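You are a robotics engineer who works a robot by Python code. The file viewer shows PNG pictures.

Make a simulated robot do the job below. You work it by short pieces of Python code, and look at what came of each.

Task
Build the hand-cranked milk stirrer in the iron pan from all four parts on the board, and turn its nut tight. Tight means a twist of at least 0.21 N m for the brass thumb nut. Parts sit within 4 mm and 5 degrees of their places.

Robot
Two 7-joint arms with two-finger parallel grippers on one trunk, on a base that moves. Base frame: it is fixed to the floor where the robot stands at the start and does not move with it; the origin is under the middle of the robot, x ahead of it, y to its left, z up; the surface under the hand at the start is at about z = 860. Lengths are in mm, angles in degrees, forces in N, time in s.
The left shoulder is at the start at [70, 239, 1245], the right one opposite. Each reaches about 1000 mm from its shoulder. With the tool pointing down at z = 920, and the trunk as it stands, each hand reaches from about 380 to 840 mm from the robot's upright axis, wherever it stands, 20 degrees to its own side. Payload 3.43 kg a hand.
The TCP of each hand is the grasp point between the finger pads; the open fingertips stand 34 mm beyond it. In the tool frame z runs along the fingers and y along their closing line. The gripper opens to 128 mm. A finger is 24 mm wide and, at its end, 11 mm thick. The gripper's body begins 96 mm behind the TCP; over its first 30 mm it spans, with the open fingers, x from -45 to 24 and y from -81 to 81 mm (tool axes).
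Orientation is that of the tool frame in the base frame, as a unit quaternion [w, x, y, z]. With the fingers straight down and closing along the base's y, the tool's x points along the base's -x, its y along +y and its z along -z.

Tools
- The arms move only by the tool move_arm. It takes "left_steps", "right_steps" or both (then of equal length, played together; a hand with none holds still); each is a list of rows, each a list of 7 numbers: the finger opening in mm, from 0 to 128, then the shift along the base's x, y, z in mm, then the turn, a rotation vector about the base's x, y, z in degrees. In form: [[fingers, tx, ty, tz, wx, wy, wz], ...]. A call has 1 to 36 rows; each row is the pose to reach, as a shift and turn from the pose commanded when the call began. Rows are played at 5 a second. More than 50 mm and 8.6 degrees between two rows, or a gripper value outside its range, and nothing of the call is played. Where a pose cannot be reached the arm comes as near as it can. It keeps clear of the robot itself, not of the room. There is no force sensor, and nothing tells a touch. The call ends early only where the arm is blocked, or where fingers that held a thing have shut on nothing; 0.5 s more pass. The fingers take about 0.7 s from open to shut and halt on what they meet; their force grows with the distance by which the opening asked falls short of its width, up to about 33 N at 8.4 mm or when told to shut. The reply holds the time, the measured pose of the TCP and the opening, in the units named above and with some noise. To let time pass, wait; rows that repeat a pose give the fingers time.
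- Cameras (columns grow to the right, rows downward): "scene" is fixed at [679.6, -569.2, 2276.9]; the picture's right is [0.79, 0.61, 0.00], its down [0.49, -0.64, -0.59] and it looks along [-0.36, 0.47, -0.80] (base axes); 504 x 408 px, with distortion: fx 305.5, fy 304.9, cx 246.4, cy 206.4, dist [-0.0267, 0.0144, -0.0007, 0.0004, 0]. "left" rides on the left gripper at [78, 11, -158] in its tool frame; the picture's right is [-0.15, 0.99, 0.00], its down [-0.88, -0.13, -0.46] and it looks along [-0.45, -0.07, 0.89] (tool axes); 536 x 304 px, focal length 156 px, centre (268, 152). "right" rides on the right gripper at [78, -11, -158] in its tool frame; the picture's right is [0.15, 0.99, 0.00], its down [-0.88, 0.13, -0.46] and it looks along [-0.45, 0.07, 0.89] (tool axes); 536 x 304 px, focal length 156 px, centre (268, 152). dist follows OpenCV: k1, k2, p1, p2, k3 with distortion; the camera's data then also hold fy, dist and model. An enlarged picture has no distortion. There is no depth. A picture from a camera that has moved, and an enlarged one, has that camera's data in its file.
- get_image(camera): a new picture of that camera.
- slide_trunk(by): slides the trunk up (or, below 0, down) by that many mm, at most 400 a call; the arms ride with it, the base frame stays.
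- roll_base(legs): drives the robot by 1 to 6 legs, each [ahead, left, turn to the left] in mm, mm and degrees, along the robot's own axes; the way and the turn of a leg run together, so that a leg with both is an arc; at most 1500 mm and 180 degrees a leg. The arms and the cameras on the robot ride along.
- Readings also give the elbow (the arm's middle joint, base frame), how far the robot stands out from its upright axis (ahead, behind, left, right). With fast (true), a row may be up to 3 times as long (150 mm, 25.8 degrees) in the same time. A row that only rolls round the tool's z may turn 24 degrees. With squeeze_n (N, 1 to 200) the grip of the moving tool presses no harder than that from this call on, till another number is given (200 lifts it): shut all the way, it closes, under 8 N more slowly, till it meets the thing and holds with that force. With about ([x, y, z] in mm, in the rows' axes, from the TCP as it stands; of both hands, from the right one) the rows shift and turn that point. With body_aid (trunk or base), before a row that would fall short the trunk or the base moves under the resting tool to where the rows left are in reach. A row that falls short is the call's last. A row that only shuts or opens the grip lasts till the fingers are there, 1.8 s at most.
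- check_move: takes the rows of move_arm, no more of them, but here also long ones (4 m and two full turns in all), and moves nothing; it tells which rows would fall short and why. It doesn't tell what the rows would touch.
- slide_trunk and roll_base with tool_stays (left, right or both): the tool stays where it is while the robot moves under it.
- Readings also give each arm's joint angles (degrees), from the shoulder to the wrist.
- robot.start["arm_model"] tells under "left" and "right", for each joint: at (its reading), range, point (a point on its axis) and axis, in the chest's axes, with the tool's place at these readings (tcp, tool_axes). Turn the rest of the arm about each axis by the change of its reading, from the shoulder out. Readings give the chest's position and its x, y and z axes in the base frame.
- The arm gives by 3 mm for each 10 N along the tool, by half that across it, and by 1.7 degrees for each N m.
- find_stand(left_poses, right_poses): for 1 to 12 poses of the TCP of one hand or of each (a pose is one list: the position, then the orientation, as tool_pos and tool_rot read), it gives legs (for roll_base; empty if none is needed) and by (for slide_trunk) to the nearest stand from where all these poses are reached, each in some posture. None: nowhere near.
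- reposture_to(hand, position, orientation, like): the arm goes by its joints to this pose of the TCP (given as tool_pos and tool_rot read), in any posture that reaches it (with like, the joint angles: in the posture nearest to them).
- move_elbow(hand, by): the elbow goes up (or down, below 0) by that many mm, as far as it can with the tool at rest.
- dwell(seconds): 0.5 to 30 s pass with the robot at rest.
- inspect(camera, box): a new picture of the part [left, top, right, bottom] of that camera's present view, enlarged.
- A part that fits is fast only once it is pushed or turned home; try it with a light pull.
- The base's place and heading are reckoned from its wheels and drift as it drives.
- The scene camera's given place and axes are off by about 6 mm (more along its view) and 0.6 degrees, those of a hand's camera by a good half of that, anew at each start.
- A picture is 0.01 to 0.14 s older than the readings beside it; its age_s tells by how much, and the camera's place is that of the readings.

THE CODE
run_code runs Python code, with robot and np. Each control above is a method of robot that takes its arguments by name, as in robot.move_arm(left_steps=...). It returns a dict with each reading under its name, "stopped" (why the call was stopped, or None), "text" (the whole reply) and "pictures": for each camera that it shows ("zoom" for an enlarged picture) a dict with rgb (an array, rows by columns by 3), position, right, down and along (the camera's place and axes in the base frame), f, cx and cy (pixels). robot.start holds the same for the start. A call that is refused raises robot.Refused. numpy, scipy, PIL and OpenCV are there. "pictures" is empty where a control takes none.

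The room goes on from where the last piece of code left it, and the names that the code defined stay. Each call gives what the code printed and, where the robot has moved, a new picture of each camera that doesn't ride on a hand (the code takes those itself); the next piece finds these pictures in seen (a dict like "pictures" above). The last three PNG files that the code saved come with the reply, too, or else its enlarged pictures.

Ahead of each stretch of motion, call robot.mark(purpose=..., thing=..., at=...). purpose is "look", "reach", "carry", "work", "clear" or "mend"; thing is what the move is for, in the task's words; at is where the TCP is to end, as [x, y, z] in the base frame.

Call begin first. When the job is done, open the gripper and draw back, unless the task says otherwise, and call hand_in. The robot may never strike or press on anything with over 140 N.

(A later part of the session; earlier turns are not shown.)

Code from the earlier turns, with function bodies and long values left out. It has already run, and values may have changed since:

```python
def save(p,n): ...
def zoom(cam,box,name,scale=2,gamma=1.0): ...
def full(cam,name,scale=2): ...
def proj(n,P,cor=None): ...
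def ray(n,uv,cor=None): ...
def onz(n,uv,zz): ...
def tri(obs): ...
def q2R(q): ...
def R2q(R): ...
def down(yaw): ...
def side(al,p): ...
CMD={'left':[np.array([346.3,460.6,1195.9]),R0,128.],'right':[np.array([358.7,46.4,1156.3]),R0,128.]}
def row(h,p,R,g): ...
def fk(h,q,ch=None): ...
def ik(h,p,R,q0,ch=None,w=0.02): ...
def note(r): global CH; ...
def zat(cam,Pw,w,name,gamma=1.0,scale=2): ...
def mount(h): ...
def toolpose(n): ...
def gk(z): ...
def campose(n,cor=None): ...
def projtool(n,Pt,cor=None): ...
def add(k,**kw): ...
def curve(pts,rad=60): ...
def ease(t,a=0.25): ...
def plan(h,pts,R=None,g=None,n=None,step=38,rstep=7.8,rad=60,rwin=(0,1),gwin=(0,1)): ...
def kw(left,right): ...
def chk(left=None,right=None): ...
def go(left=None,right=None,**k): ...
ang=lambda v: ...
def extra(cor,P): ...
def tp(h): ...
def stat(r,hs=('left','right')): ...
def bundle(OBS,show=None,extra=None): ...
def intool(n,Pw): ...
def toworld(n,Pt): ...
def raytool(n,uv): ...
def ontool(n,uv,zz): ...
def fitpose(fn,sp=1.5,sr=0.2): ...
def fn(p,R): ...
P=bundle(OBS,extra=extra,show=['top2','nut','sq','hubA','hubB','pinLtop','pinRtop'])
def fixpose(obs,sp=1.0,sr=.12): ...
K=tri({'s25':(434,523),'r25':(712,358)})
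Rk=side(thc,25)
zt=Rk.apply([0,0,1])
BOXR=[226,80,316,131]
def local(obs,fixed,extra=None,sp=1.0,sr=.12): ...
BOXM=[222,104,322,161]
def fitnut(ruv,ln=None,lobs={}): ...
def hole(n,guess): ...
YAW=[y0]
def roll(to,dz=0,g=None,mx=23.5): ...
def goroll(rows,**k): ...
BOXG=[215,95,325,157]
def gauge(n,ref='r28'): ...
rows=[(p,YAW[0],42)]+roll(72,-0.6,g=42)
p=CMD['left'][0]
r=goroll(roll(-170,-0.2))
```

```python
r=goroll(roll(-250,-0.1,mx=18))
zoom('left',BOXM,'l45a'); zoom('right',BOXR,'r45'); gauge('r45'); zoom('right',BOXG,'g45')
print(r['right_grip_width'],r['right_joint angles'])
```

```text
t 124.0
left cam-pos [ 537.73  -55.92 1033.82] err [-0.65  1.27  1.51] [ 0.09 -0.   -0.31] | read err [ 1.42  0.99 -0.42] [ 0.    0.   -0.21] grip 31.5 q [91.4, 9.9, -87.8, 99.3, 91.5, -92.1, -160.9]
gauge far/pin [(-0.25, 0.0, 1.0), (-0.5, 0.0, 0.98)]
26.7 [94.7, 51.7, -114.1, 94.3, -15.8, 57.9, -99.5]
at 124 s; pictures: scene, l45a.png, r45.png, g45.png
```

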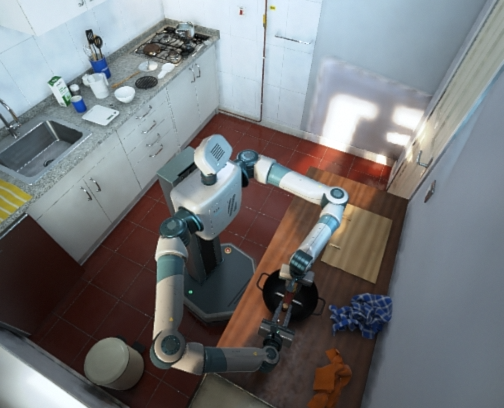

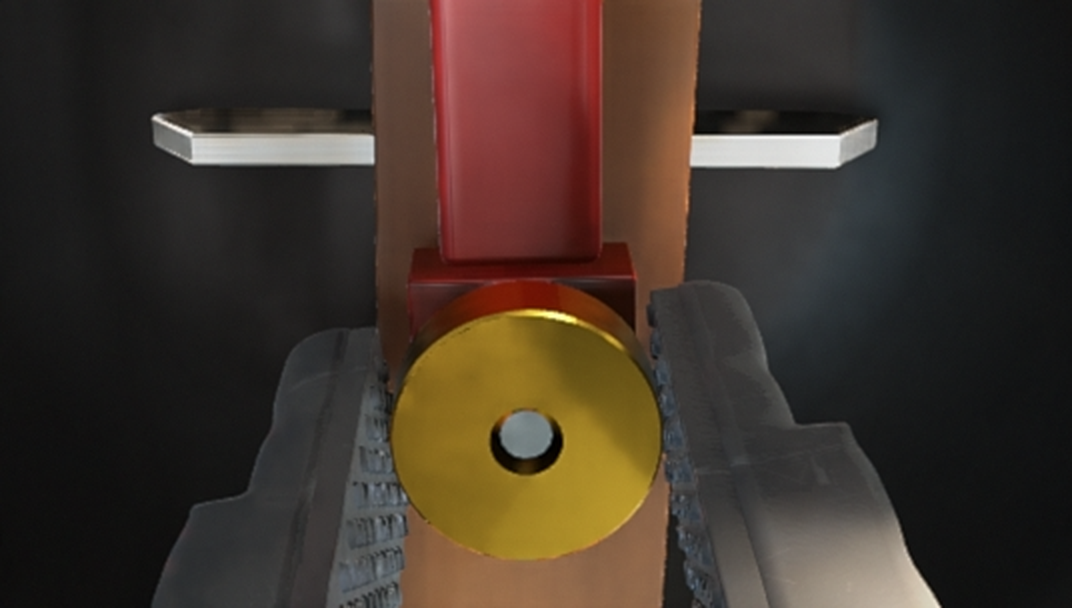

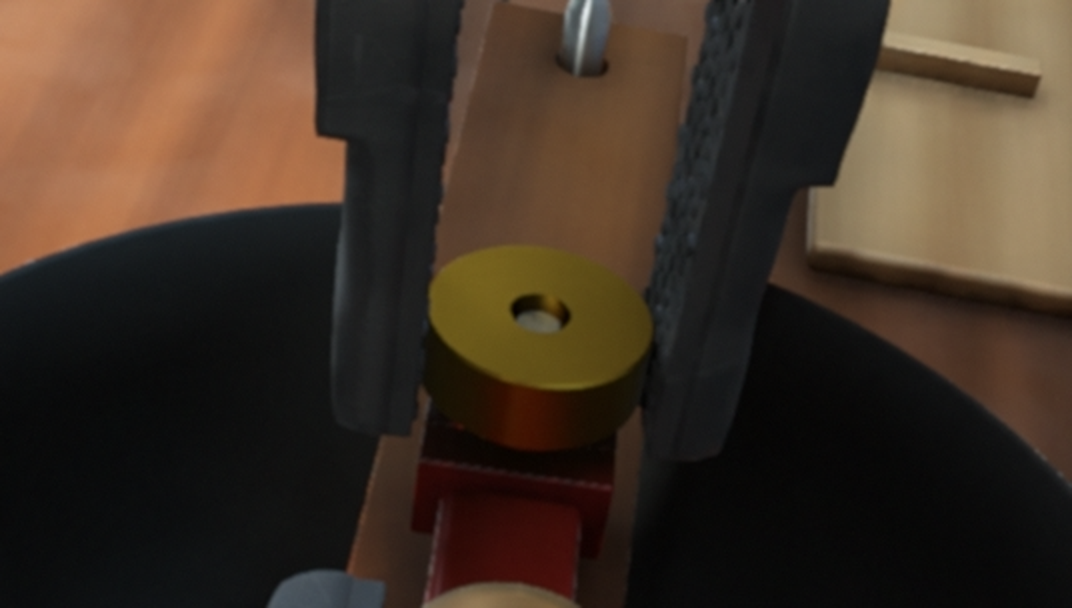

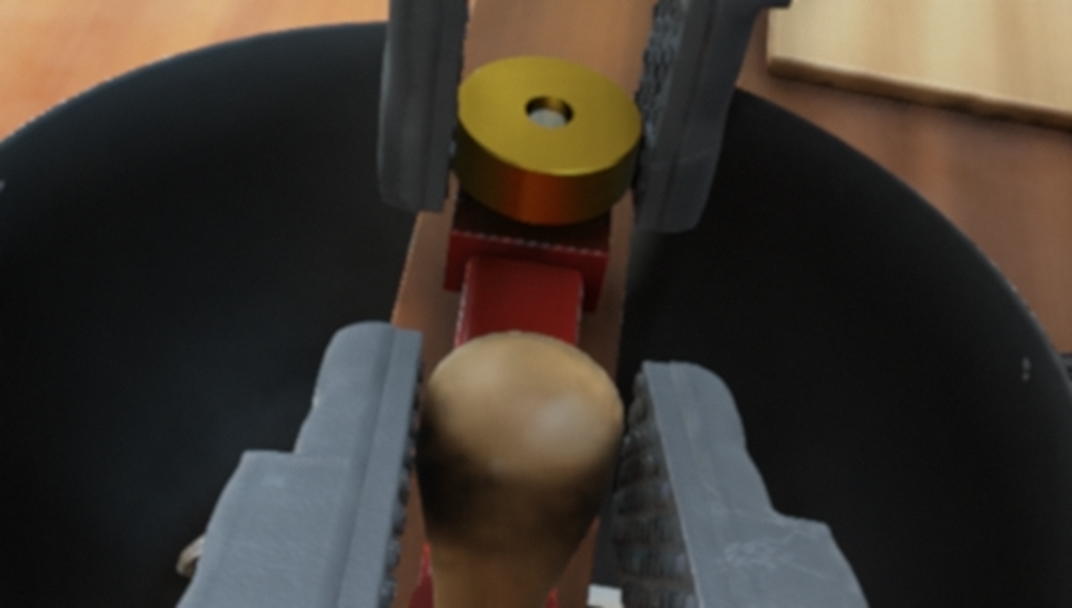

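```python
p=CMD['left'][0]
r=goroll([(p,YAW[0],42)]+roll(-16,0,g=42))
zoom('left',BOXM,'l46a'); zoom('right',BOXR,'r46'); gauge('r46'); zoom('right',BOXG,'g46')
p=CMD['left'][0]
r=goroll([(p,-16,0)]+roll(-76,-0.1,g=0,mx=15),squeeze_n=12)
zoom('left',BOXM,'l47a'); zoom('right',BOXR,'r47'); gauge('r47'); zoom('right',BOXG,'g47')
print(r['right_grip_width'],r['right_joint angles'])
```

```text
t 127.3
left cam-pos [ 538.96  -57.02 1032.85] err [0.58 0.16 0.53] [ 0.18  0.12 -0.07] | read err [ 0.32 -0.31 -0.82] [0.15 0.21 0.02] grip 42.0 q [94.9, 9.8, -92.1, 99.2, 94.5, -88.0, 73.1]
gauge far/pin [(0.25, -0.5, 1.0), (-8.0, 8.0, 0.34)]
t 130.1
left cam-pos [ 538.52  -58.77 1033.39] err [ 0.14 -1.59  1.18] [ 0.02 -0.11  0.12] | read err [ 0.82 -0.21 -1.02] [ 0.27 -0.21  0.06] grip 30.9 q [94.2, 9.9, -91.2, 99.3, 93.6, -88.9, 13.5]
gauge far/pin [(2.0, 1.0, 1.0), (2.0, 1.25, 0.98)]
26.6 [94.8, 51.8, -114.1, 94.3, -15.8, 57.9, -99.4]
at 130 s; pictures: scene, l47a.png, r47.png, g47.png
```

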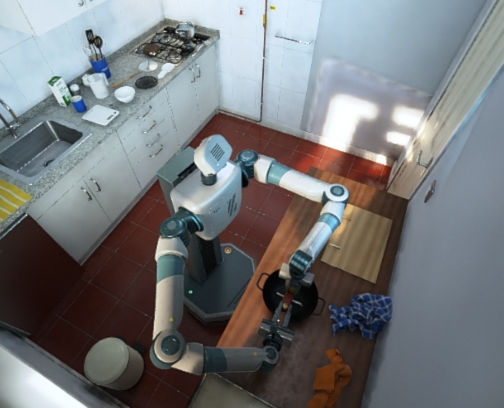

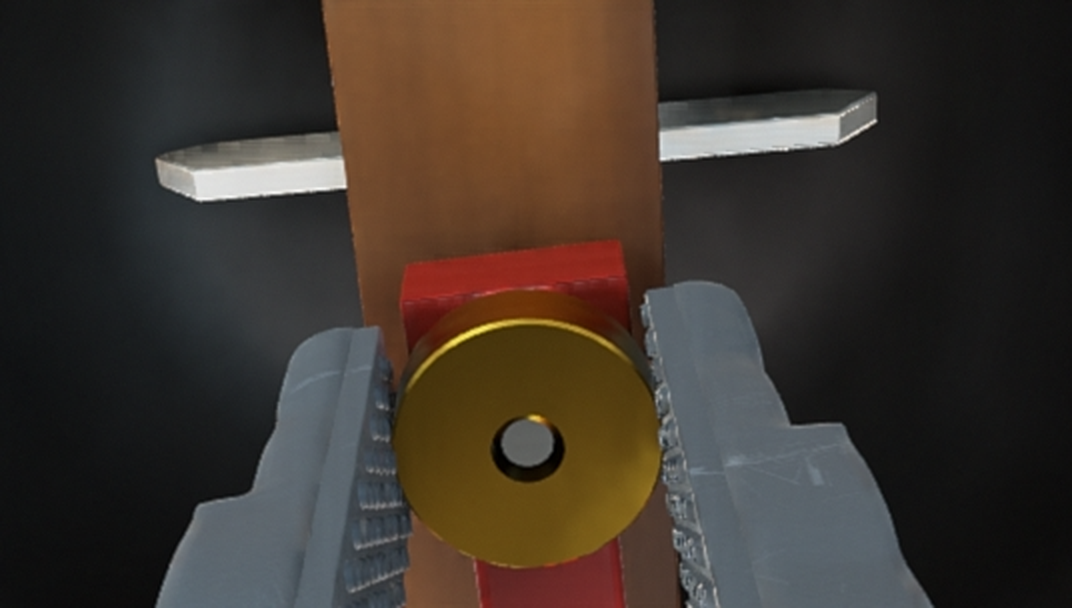

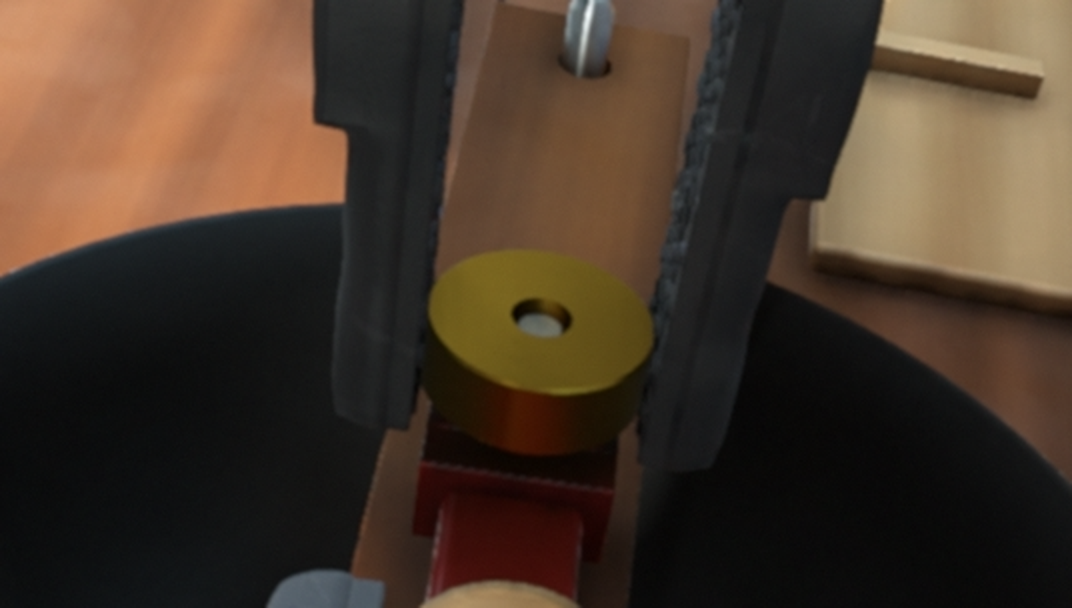

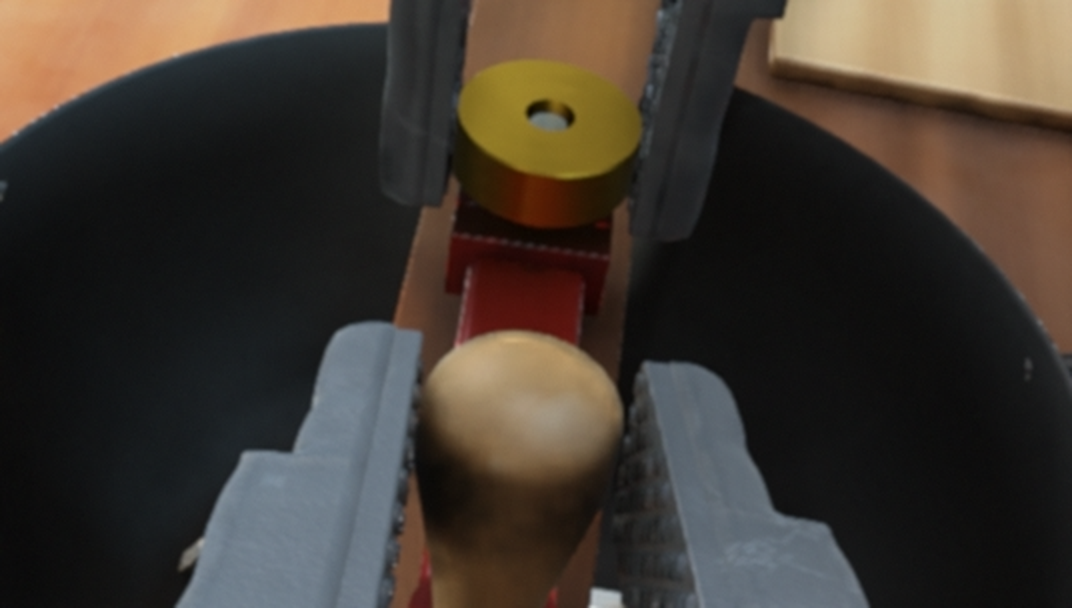

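```python
r=goroll(roll(-101,0,mx=8))
zoom('left',BOXM,'l48a'); zoom('right',BOXR,'r48'); gauge('r48'); zoom('right',BOXG,'g48')
print(r['right_grip_width'],r['right_joint angles'])
```

```text
t 131.7
left cam-pos [ 538.6  -58.6 1032.9] err [ 0.22 -1.42  0.69] [ 0.02 -0.16  0.2 ] | read err [ 0.62 -0.11 -1.02] [ 0.06 -0.25  0.04] grip 31.1 q [93.4, 9.9, -90.2, 99.5, 92.9, -89.8, -11.3]
gauge far/pin [(3.75, 1.0, 1.0), (4.0, 1.25, 0.98)]
27.2 [94.8, 51.8, -114.1, 94.4, -15.8, 57.9, -99.4]
at 132 s; pictures: scene, l48a.png, r48.png, g48.png
```

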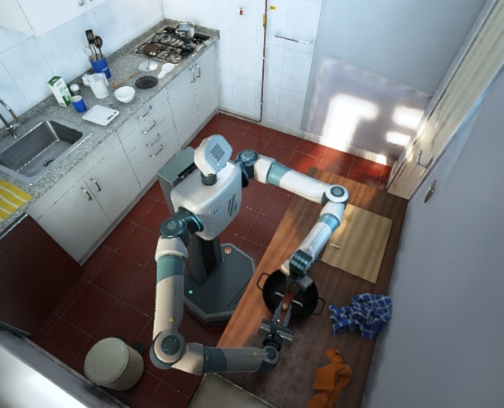

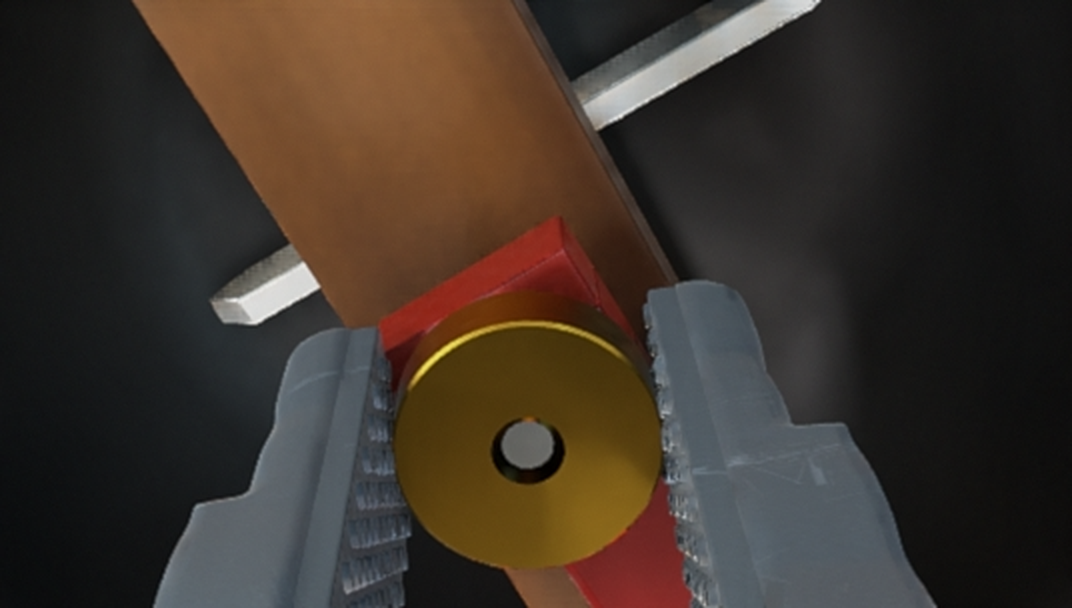

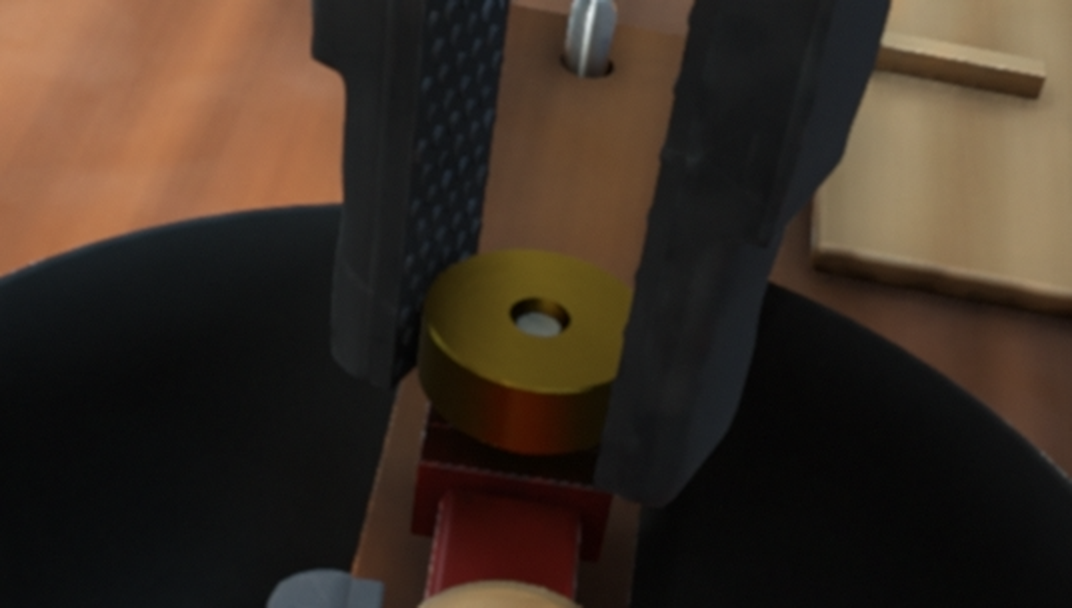

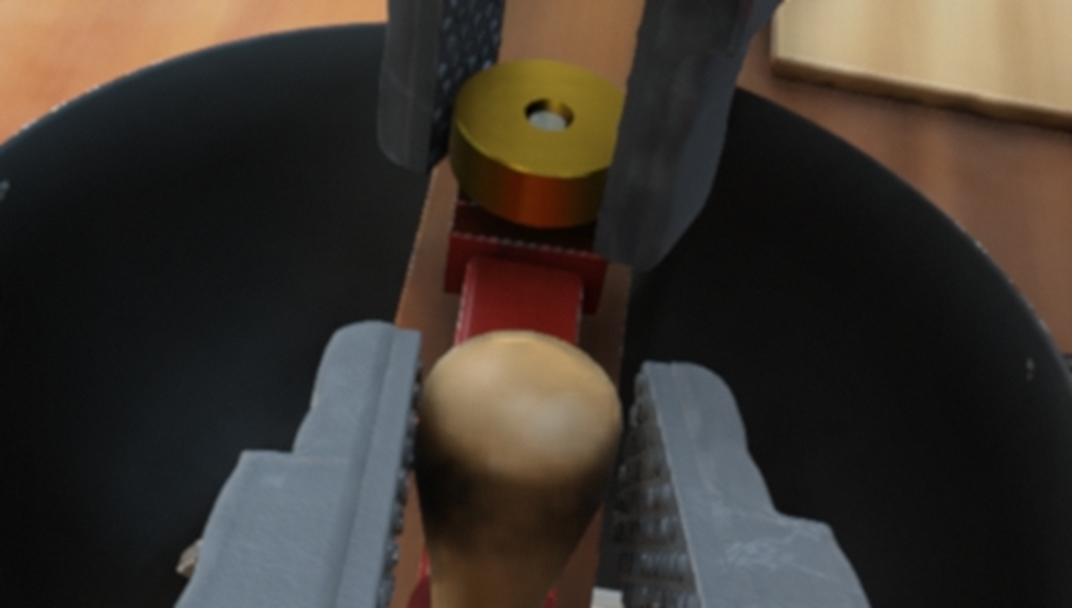

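```python
full('left','f48',scale=1)
r=goroll(roll(-126,0,mx=8),squeeze_n=16)
full('left','f49',scale=1)
zoom('left',BOXM,'l49a'); zoom('right',BOXR,'r49'); gauge('r49'); zoom('right',BOXG,'g49')
print(r['right_grip_width'],r['right_joint angles'])
```

```text
t 133.1
left cam-pos [ 537.55  -59.45 1031.78] err [-0.83 -2.26 -0.44] [ 0.04 -0.09  0.26] | read err [ 0.12 -0.61 -1.12] [ 0.05 -0.1   0.1 ] grip 31.6 q [93.1, 9.9, -89.9, 99.5, 92.7, -90.0, -36.2]
gauge far/pin [(4.25, 1.25, 1.0), (4.5, 2.5, 0.87)]
27.2 [94.8, 51.7, -114.1, 94.3, -15.8, 57.9, -99.4]
at 133 s; pictures: scene, l49a.png, r49.png, g49.png
```

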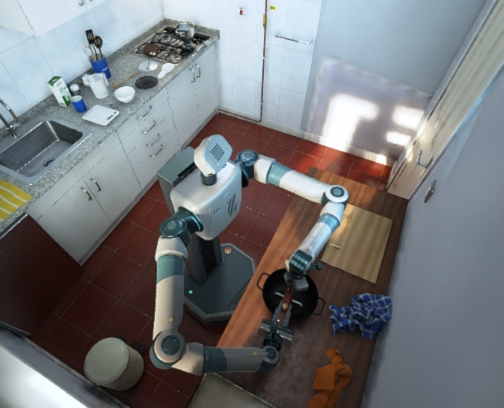

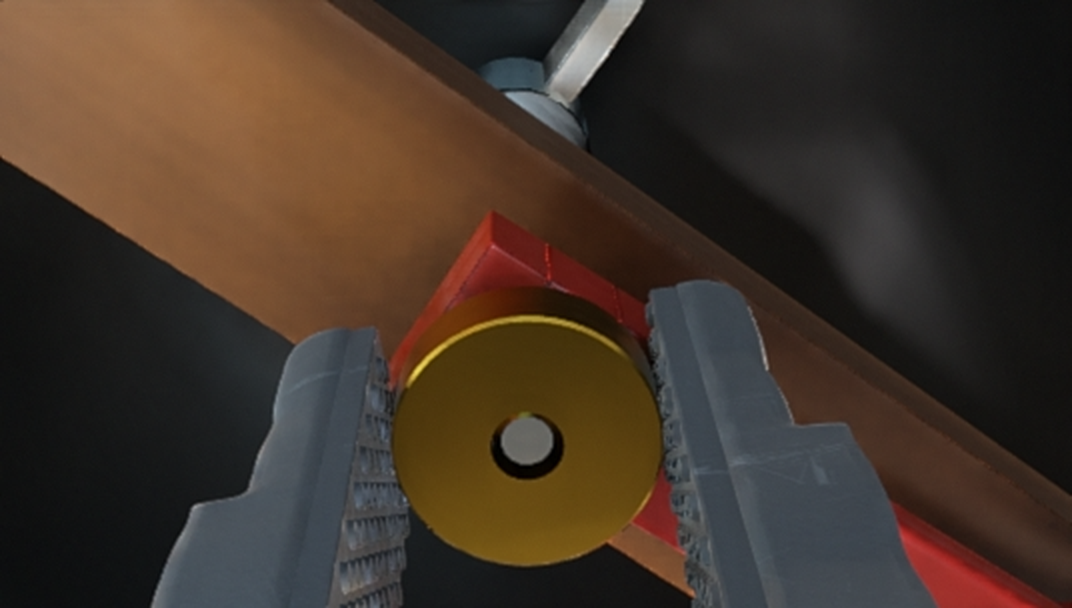

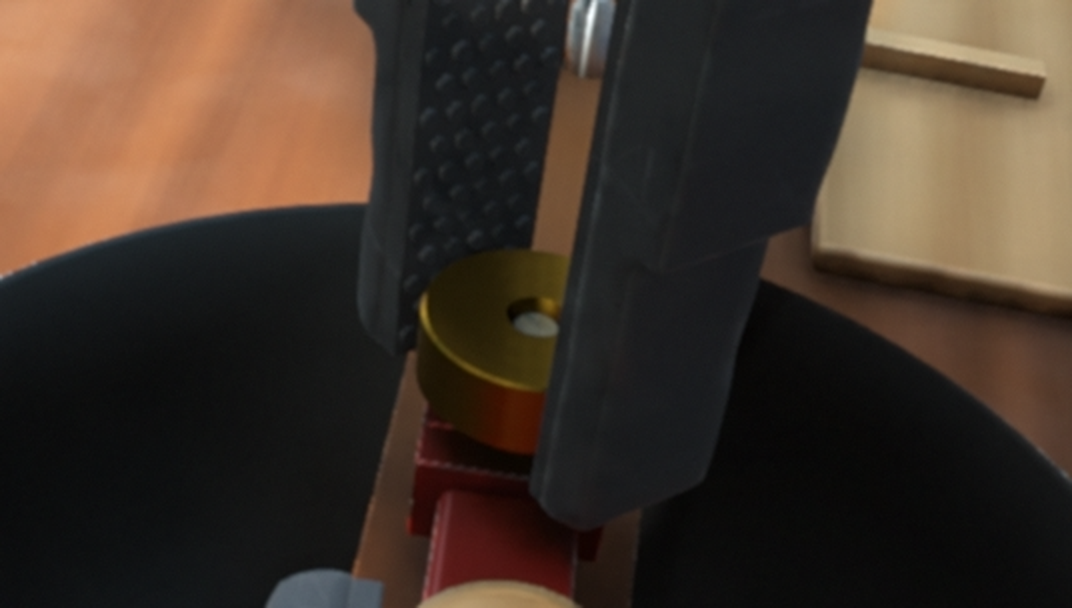

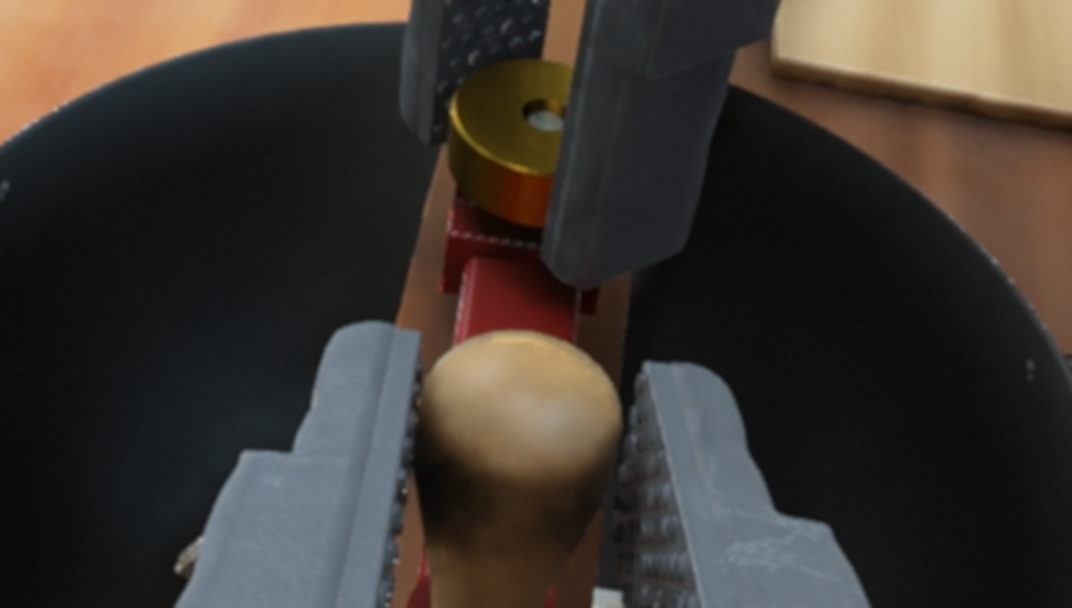

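```python
r=goroll(roll(-146,0,mx=7),squeeze_n=26)
full('left','f50',scale=1)
zoom('left',BOXM,'l50a'); zoom('right',BOXR,'r50'); gauge('r50'); zoom('right',BOXG,'g50')
print(r['right_grip_width'],r['right_joint angles'])
```

```text
t 134.4
left cam-pos [ 537.6   -59.88 1032.05] err [-0.78 -2.69 -0.16] [-0.06 -0.23  0.58] | read err [-0.98 -0.01  0.08] [-0.08 -0.14  0.55] grip 31.6 q [92.6, 9.9, -89.3, 99.5, 92.3, -90.7, -55.8]
gauge far/pin [(5.75, 2.5, 1.0), (-10.0, -7.25, 0.09)]
27.2 [94.8, 51.7, -114.1, 94.4, -15.8, 57.8, -99.4]
at 134 s; pictures: scene, l50a.png, r50.png, g50.png
```

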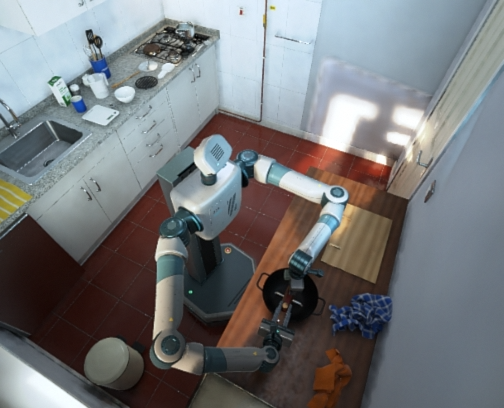

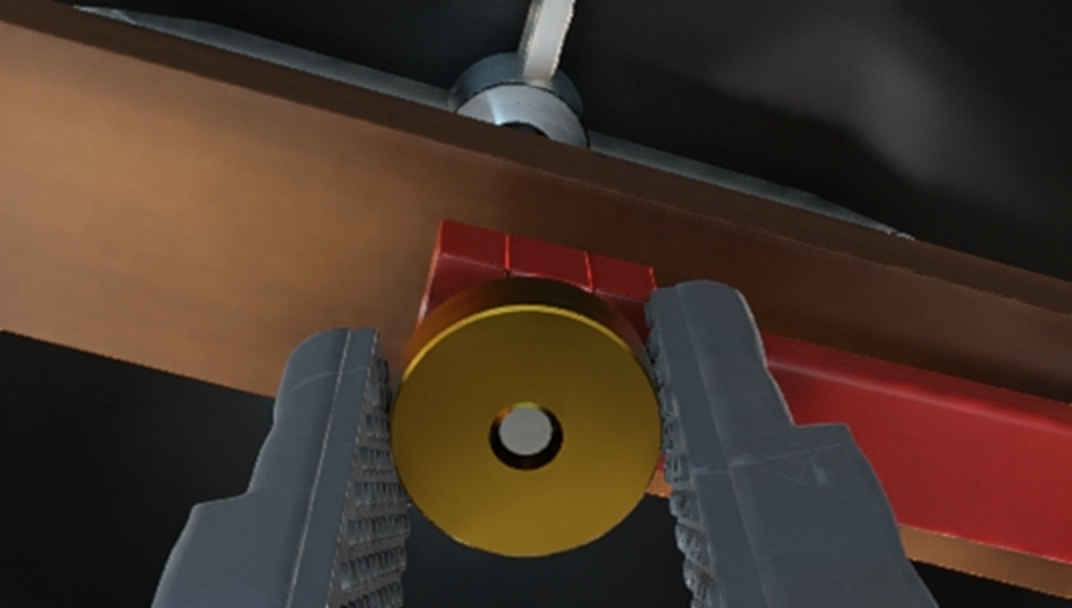

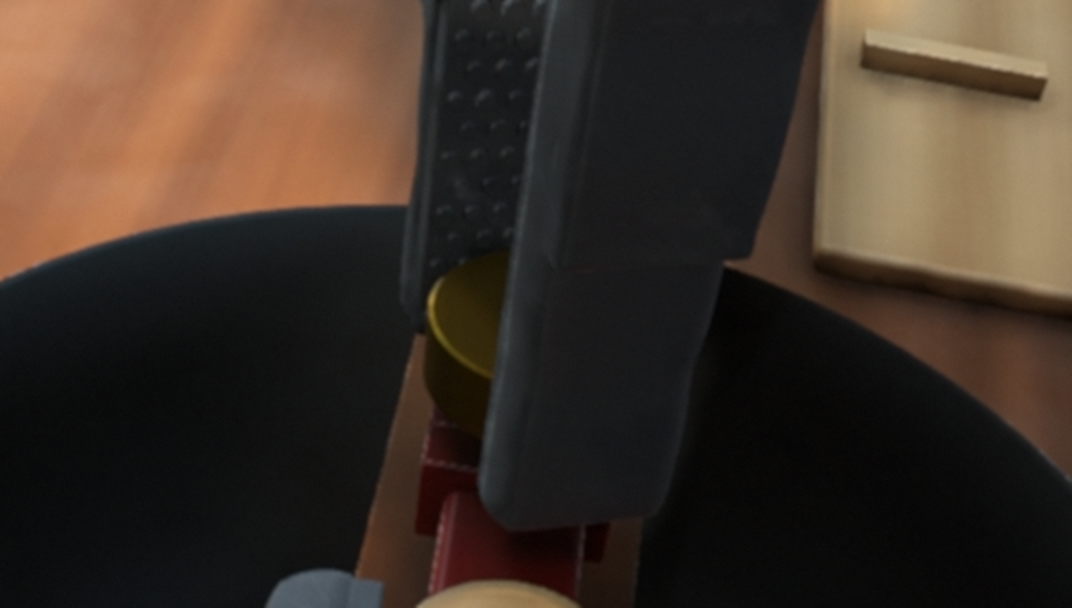

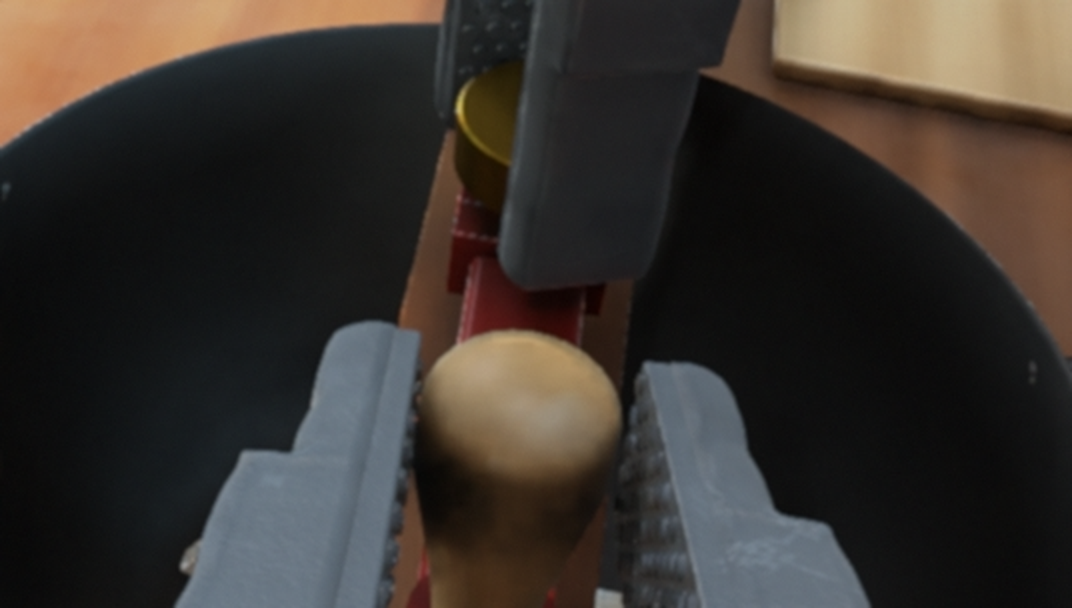

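```python
p=CMD['left'][0]
robot.mark(purpose='clear',thing='brass thumb nut',at=p.tolist())
r=goroll([(p,YAW[0],50)],squeeze_n=200)
full('left','f51',scale=1)
zoom('left',BOXM,'l51a'); zoom('right',BOXR,'r51'); gauge('r51'); full('left','l51')
```

```text
t 135.0
left cam-pos [ 536.92  -59.36 1032.23] err [-1.46 -2.17  0.02] [ 0.08 -0.1   0.07] | read err [-1.28  0.19 -0.42] [ 0.03 -0.11 -0.03] grip 50.2 q [92.6, 9.9, -89.3, 99.6, 92.4, -90.7, -56.3]
gauge far/pin [(1.25, 0.0, 1.0), (-10.0, 5.5, 0.47)]
at 135 s; pictures: scene, l51a.png, r51.png, l51.png
```

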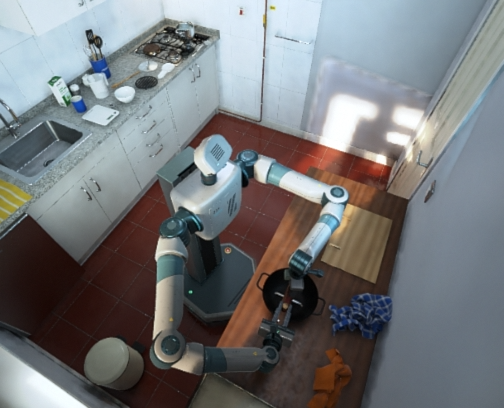

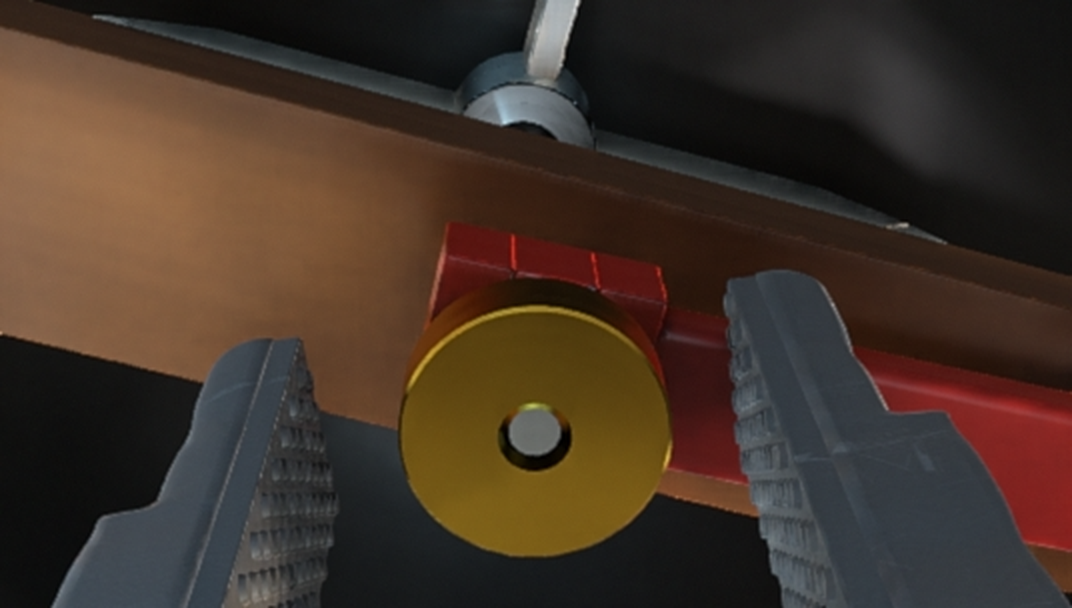

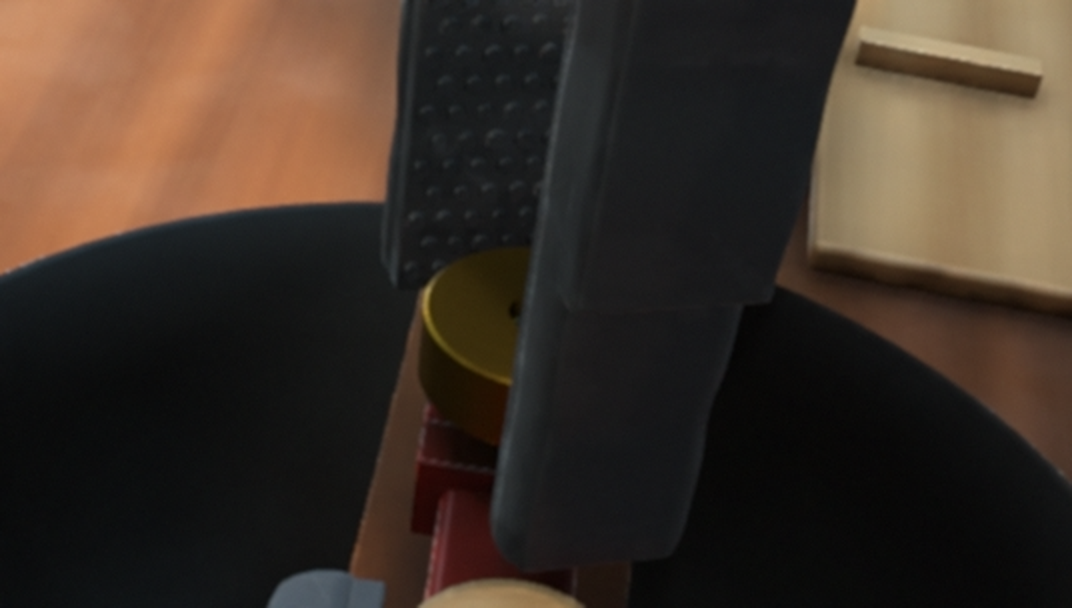

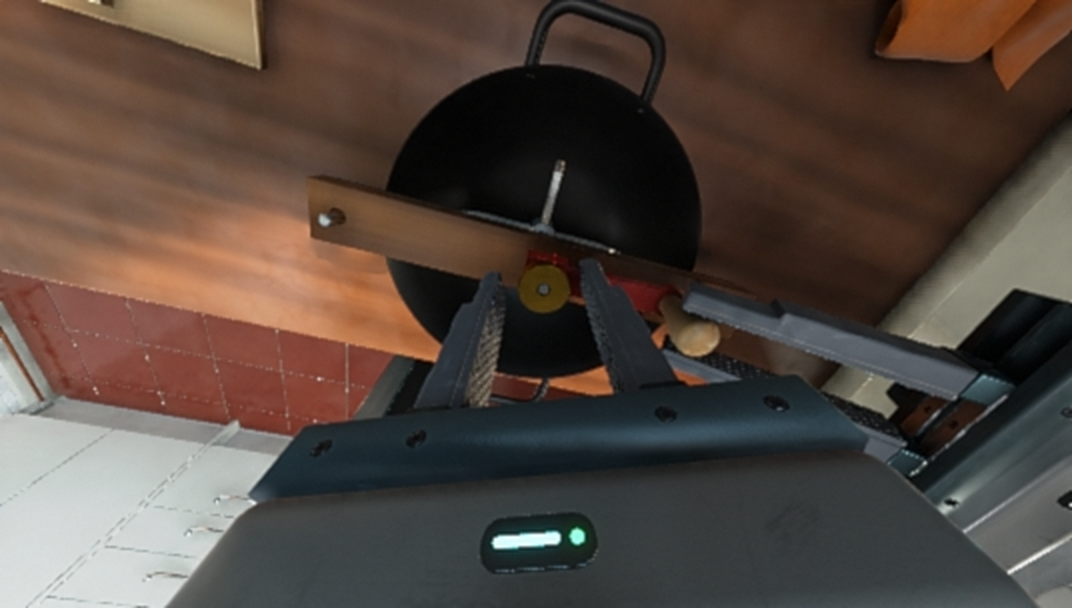

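```python
pL=CMD['left'][0].copy(); pR=CMD['right'][0].copy()
pl=plan('left',[pL+[0,0,70],pL+[-30,150,120]],g=90,rad=45,n=10,gwin=(.25,1))
pr=plan('right',[pR-110*zt],g=70,n=9,gwin=(0,.01))
pr=[(pR,Rk,55)]+pr
chk(pl,pr)
robot.mark(purpose='clear',thing='milk stirrer',at=pl[-1][0].tolist())
r=go(pl,pr)
zoom('scene',[255,258,330,333],'s52')
zat('right',[545,-90,990],150,'r52',gamma=.8)
zat('left',[540,-70,970],230,'l52',gamma=.7)
```

```text
every row is in reach
t 138.6 trunk [-725.0, 215.0]
left cam-pos [ 508.63   89.72 1152.4 ] err [ 0.25 -3.1   0.19] [0.05 0.27 0.1 ] | read err [ 1.32 -0.61 -0.52] [ 0.04  0.25 -0.03] grip 88.4 q [101.9, 29.5, -81.4, 113.5, 105.4, -98.9, -60.0]
right cam-pos [ 591.56 -264.04 1082.48] err [-2.11 -3.87  0.19] [ 0.01  0.33 -0.05] | read err [-1.68 -0.43 -0.09] [ 0.15  0.21 -0.09] grip 70.1 q [98.3, 55.9, -112.9, 83.0, -15.4, 74.3, -99.9]
at 139 s; pictures: scene, s52.png, r52.png, l52.png
```

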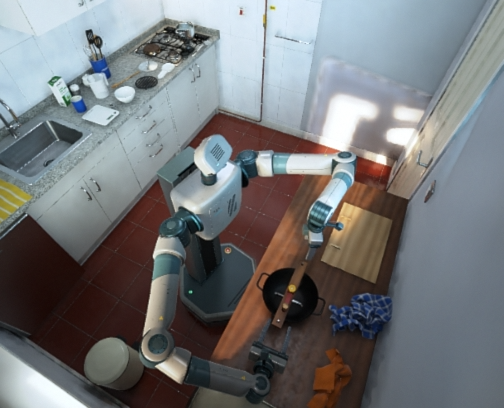

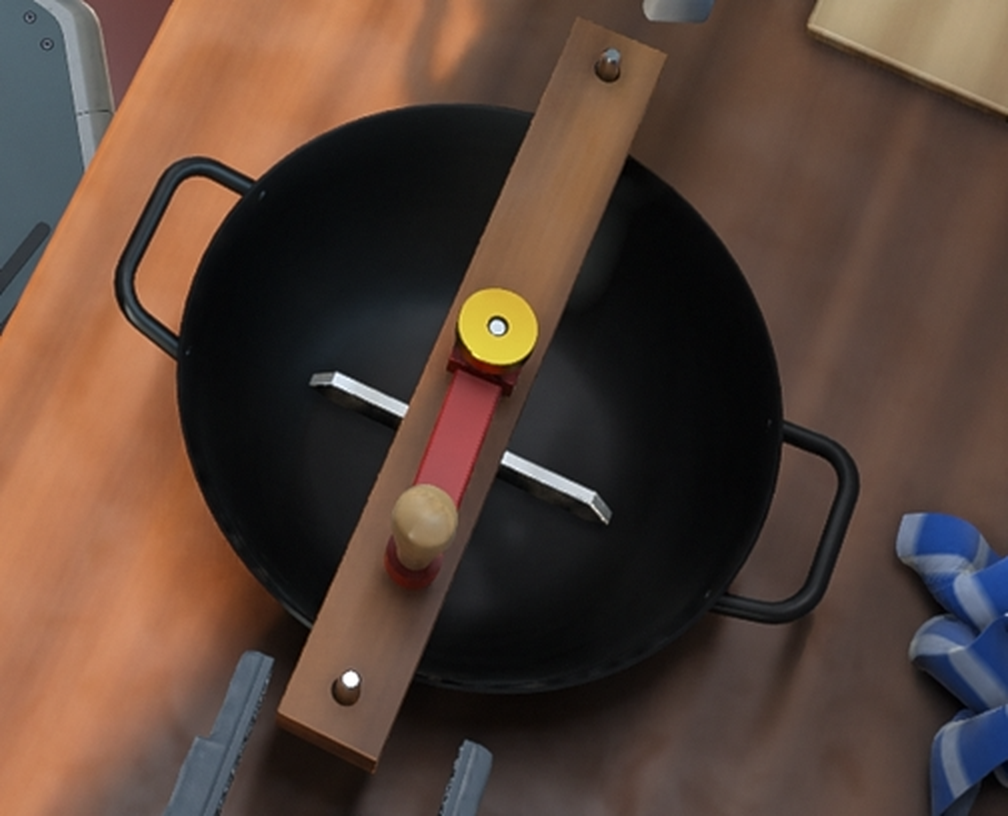

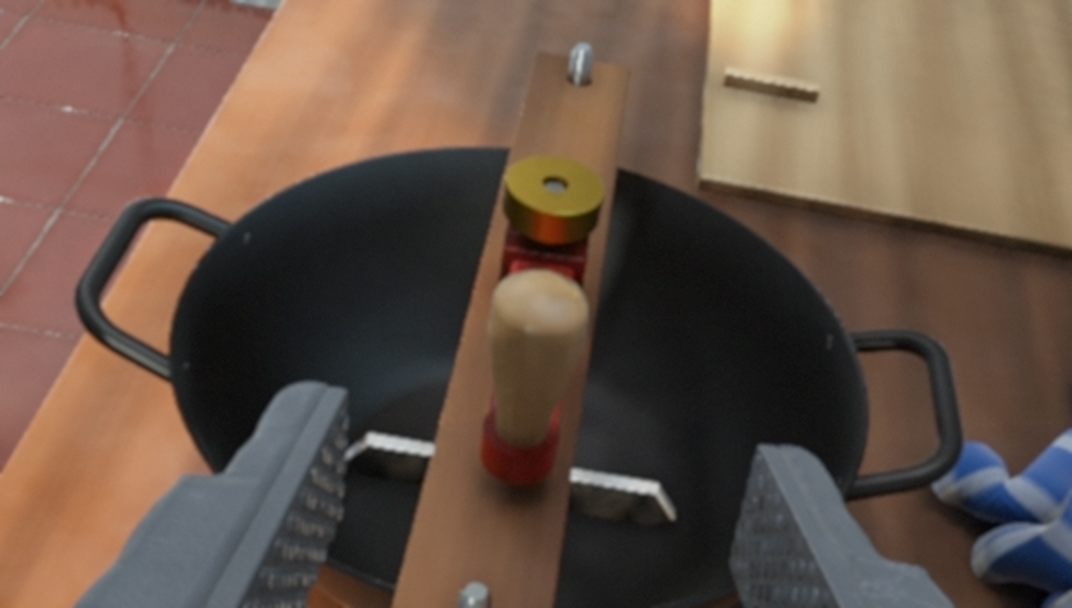

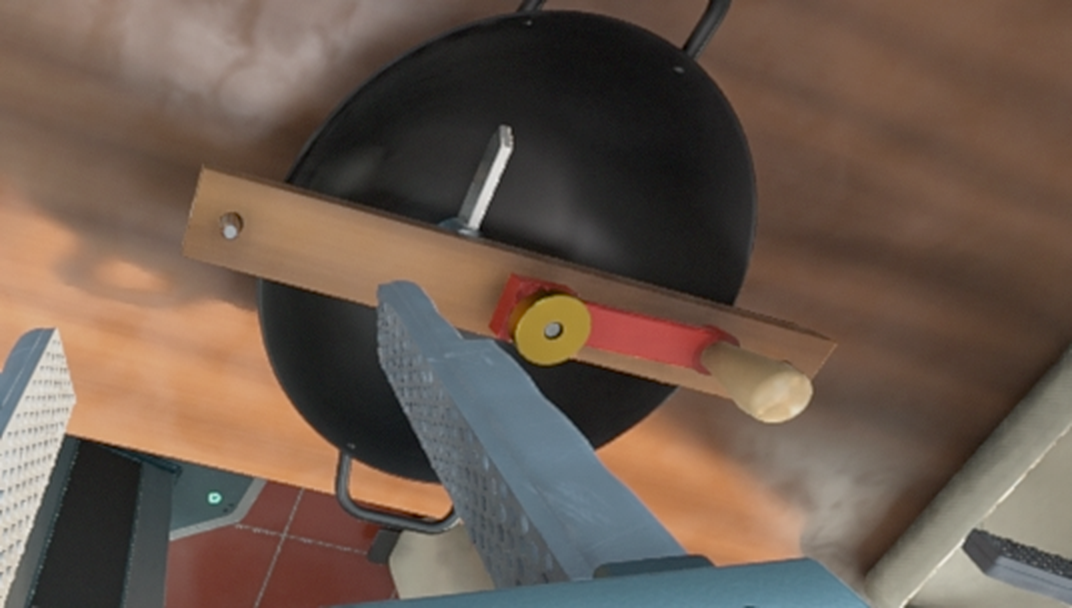

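```python
LO={'pinLtop':{'r52':(582,46),'l52':(229,232)},'pinRtop':{'r52':(475,590)},
'tip':{'s52':(497.5,327),'l52':(552.5,330),'r52':(555,187)},'knob':{'s52':(425,517),'l52':(776,390),'r52':(538,318)}}
F=local(LO,{k:P[k] for k in('pinLtop','pinRtop')})
print('tip off centre',F['tip']-(P['pinLtop']+P['pinRtop'])/2,'knob',F['knob'][2],np.linalg.norm((F['knob']-F['tip'])[:2]),'drooped',K[2])
kb=tri({'l8c':(761,388),'l9d':(765,328),'a2':(668,453)}); print('knob on board, above hub bottom',kb[2]-868.6,np.linalg.norm((kb-P['sq'])[:2]),'now',F['knob'][2]-980.2)
print('paddle centre',(onz('s52',(334,377),887)+onz('s52',(595,501),887))/2)
```

```text
r52 [ 0.78 -0.14 -0.36 -0.1   0.11  0.01]
l52 [-1.67 -1.62  0.4   0.14 -0.22  0.07]
pinLtop [509.54  87.24 983.52] {'r52': [0.6, 0.2], 'l52': [-0.3, -0.8]}
pinRtop [ 565.59 -198.8   983.26] {'r52': [0.2, 0.2]}
tip [ 538.48  -56.23 1009.11] {'s52': [0.3, -0.3], 'l52': [0.6, -1.1], 'r52': [-1.0, -0.1]}
knob [ 559.44 -145.29 1029.81] {'s52': [0.6, 1.3], 'l52': [-1.0, 1.3], 'r52': [0.3, -0.3]}
tip off centre [ 0.91 -0.45 25.72] knob 1029.8111256610662 91.4991087750728 drooped 1025.8369609734182
knob on board, above hub bottom 50.357260640292225 91.00283941967426 now 49.611125661066126
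paddle centre [539.6  -58.48 887.  ]
at 139 s; pictures: none, as the robot has not moved
```

Request:
hand_in()

```text
Handed in.
```

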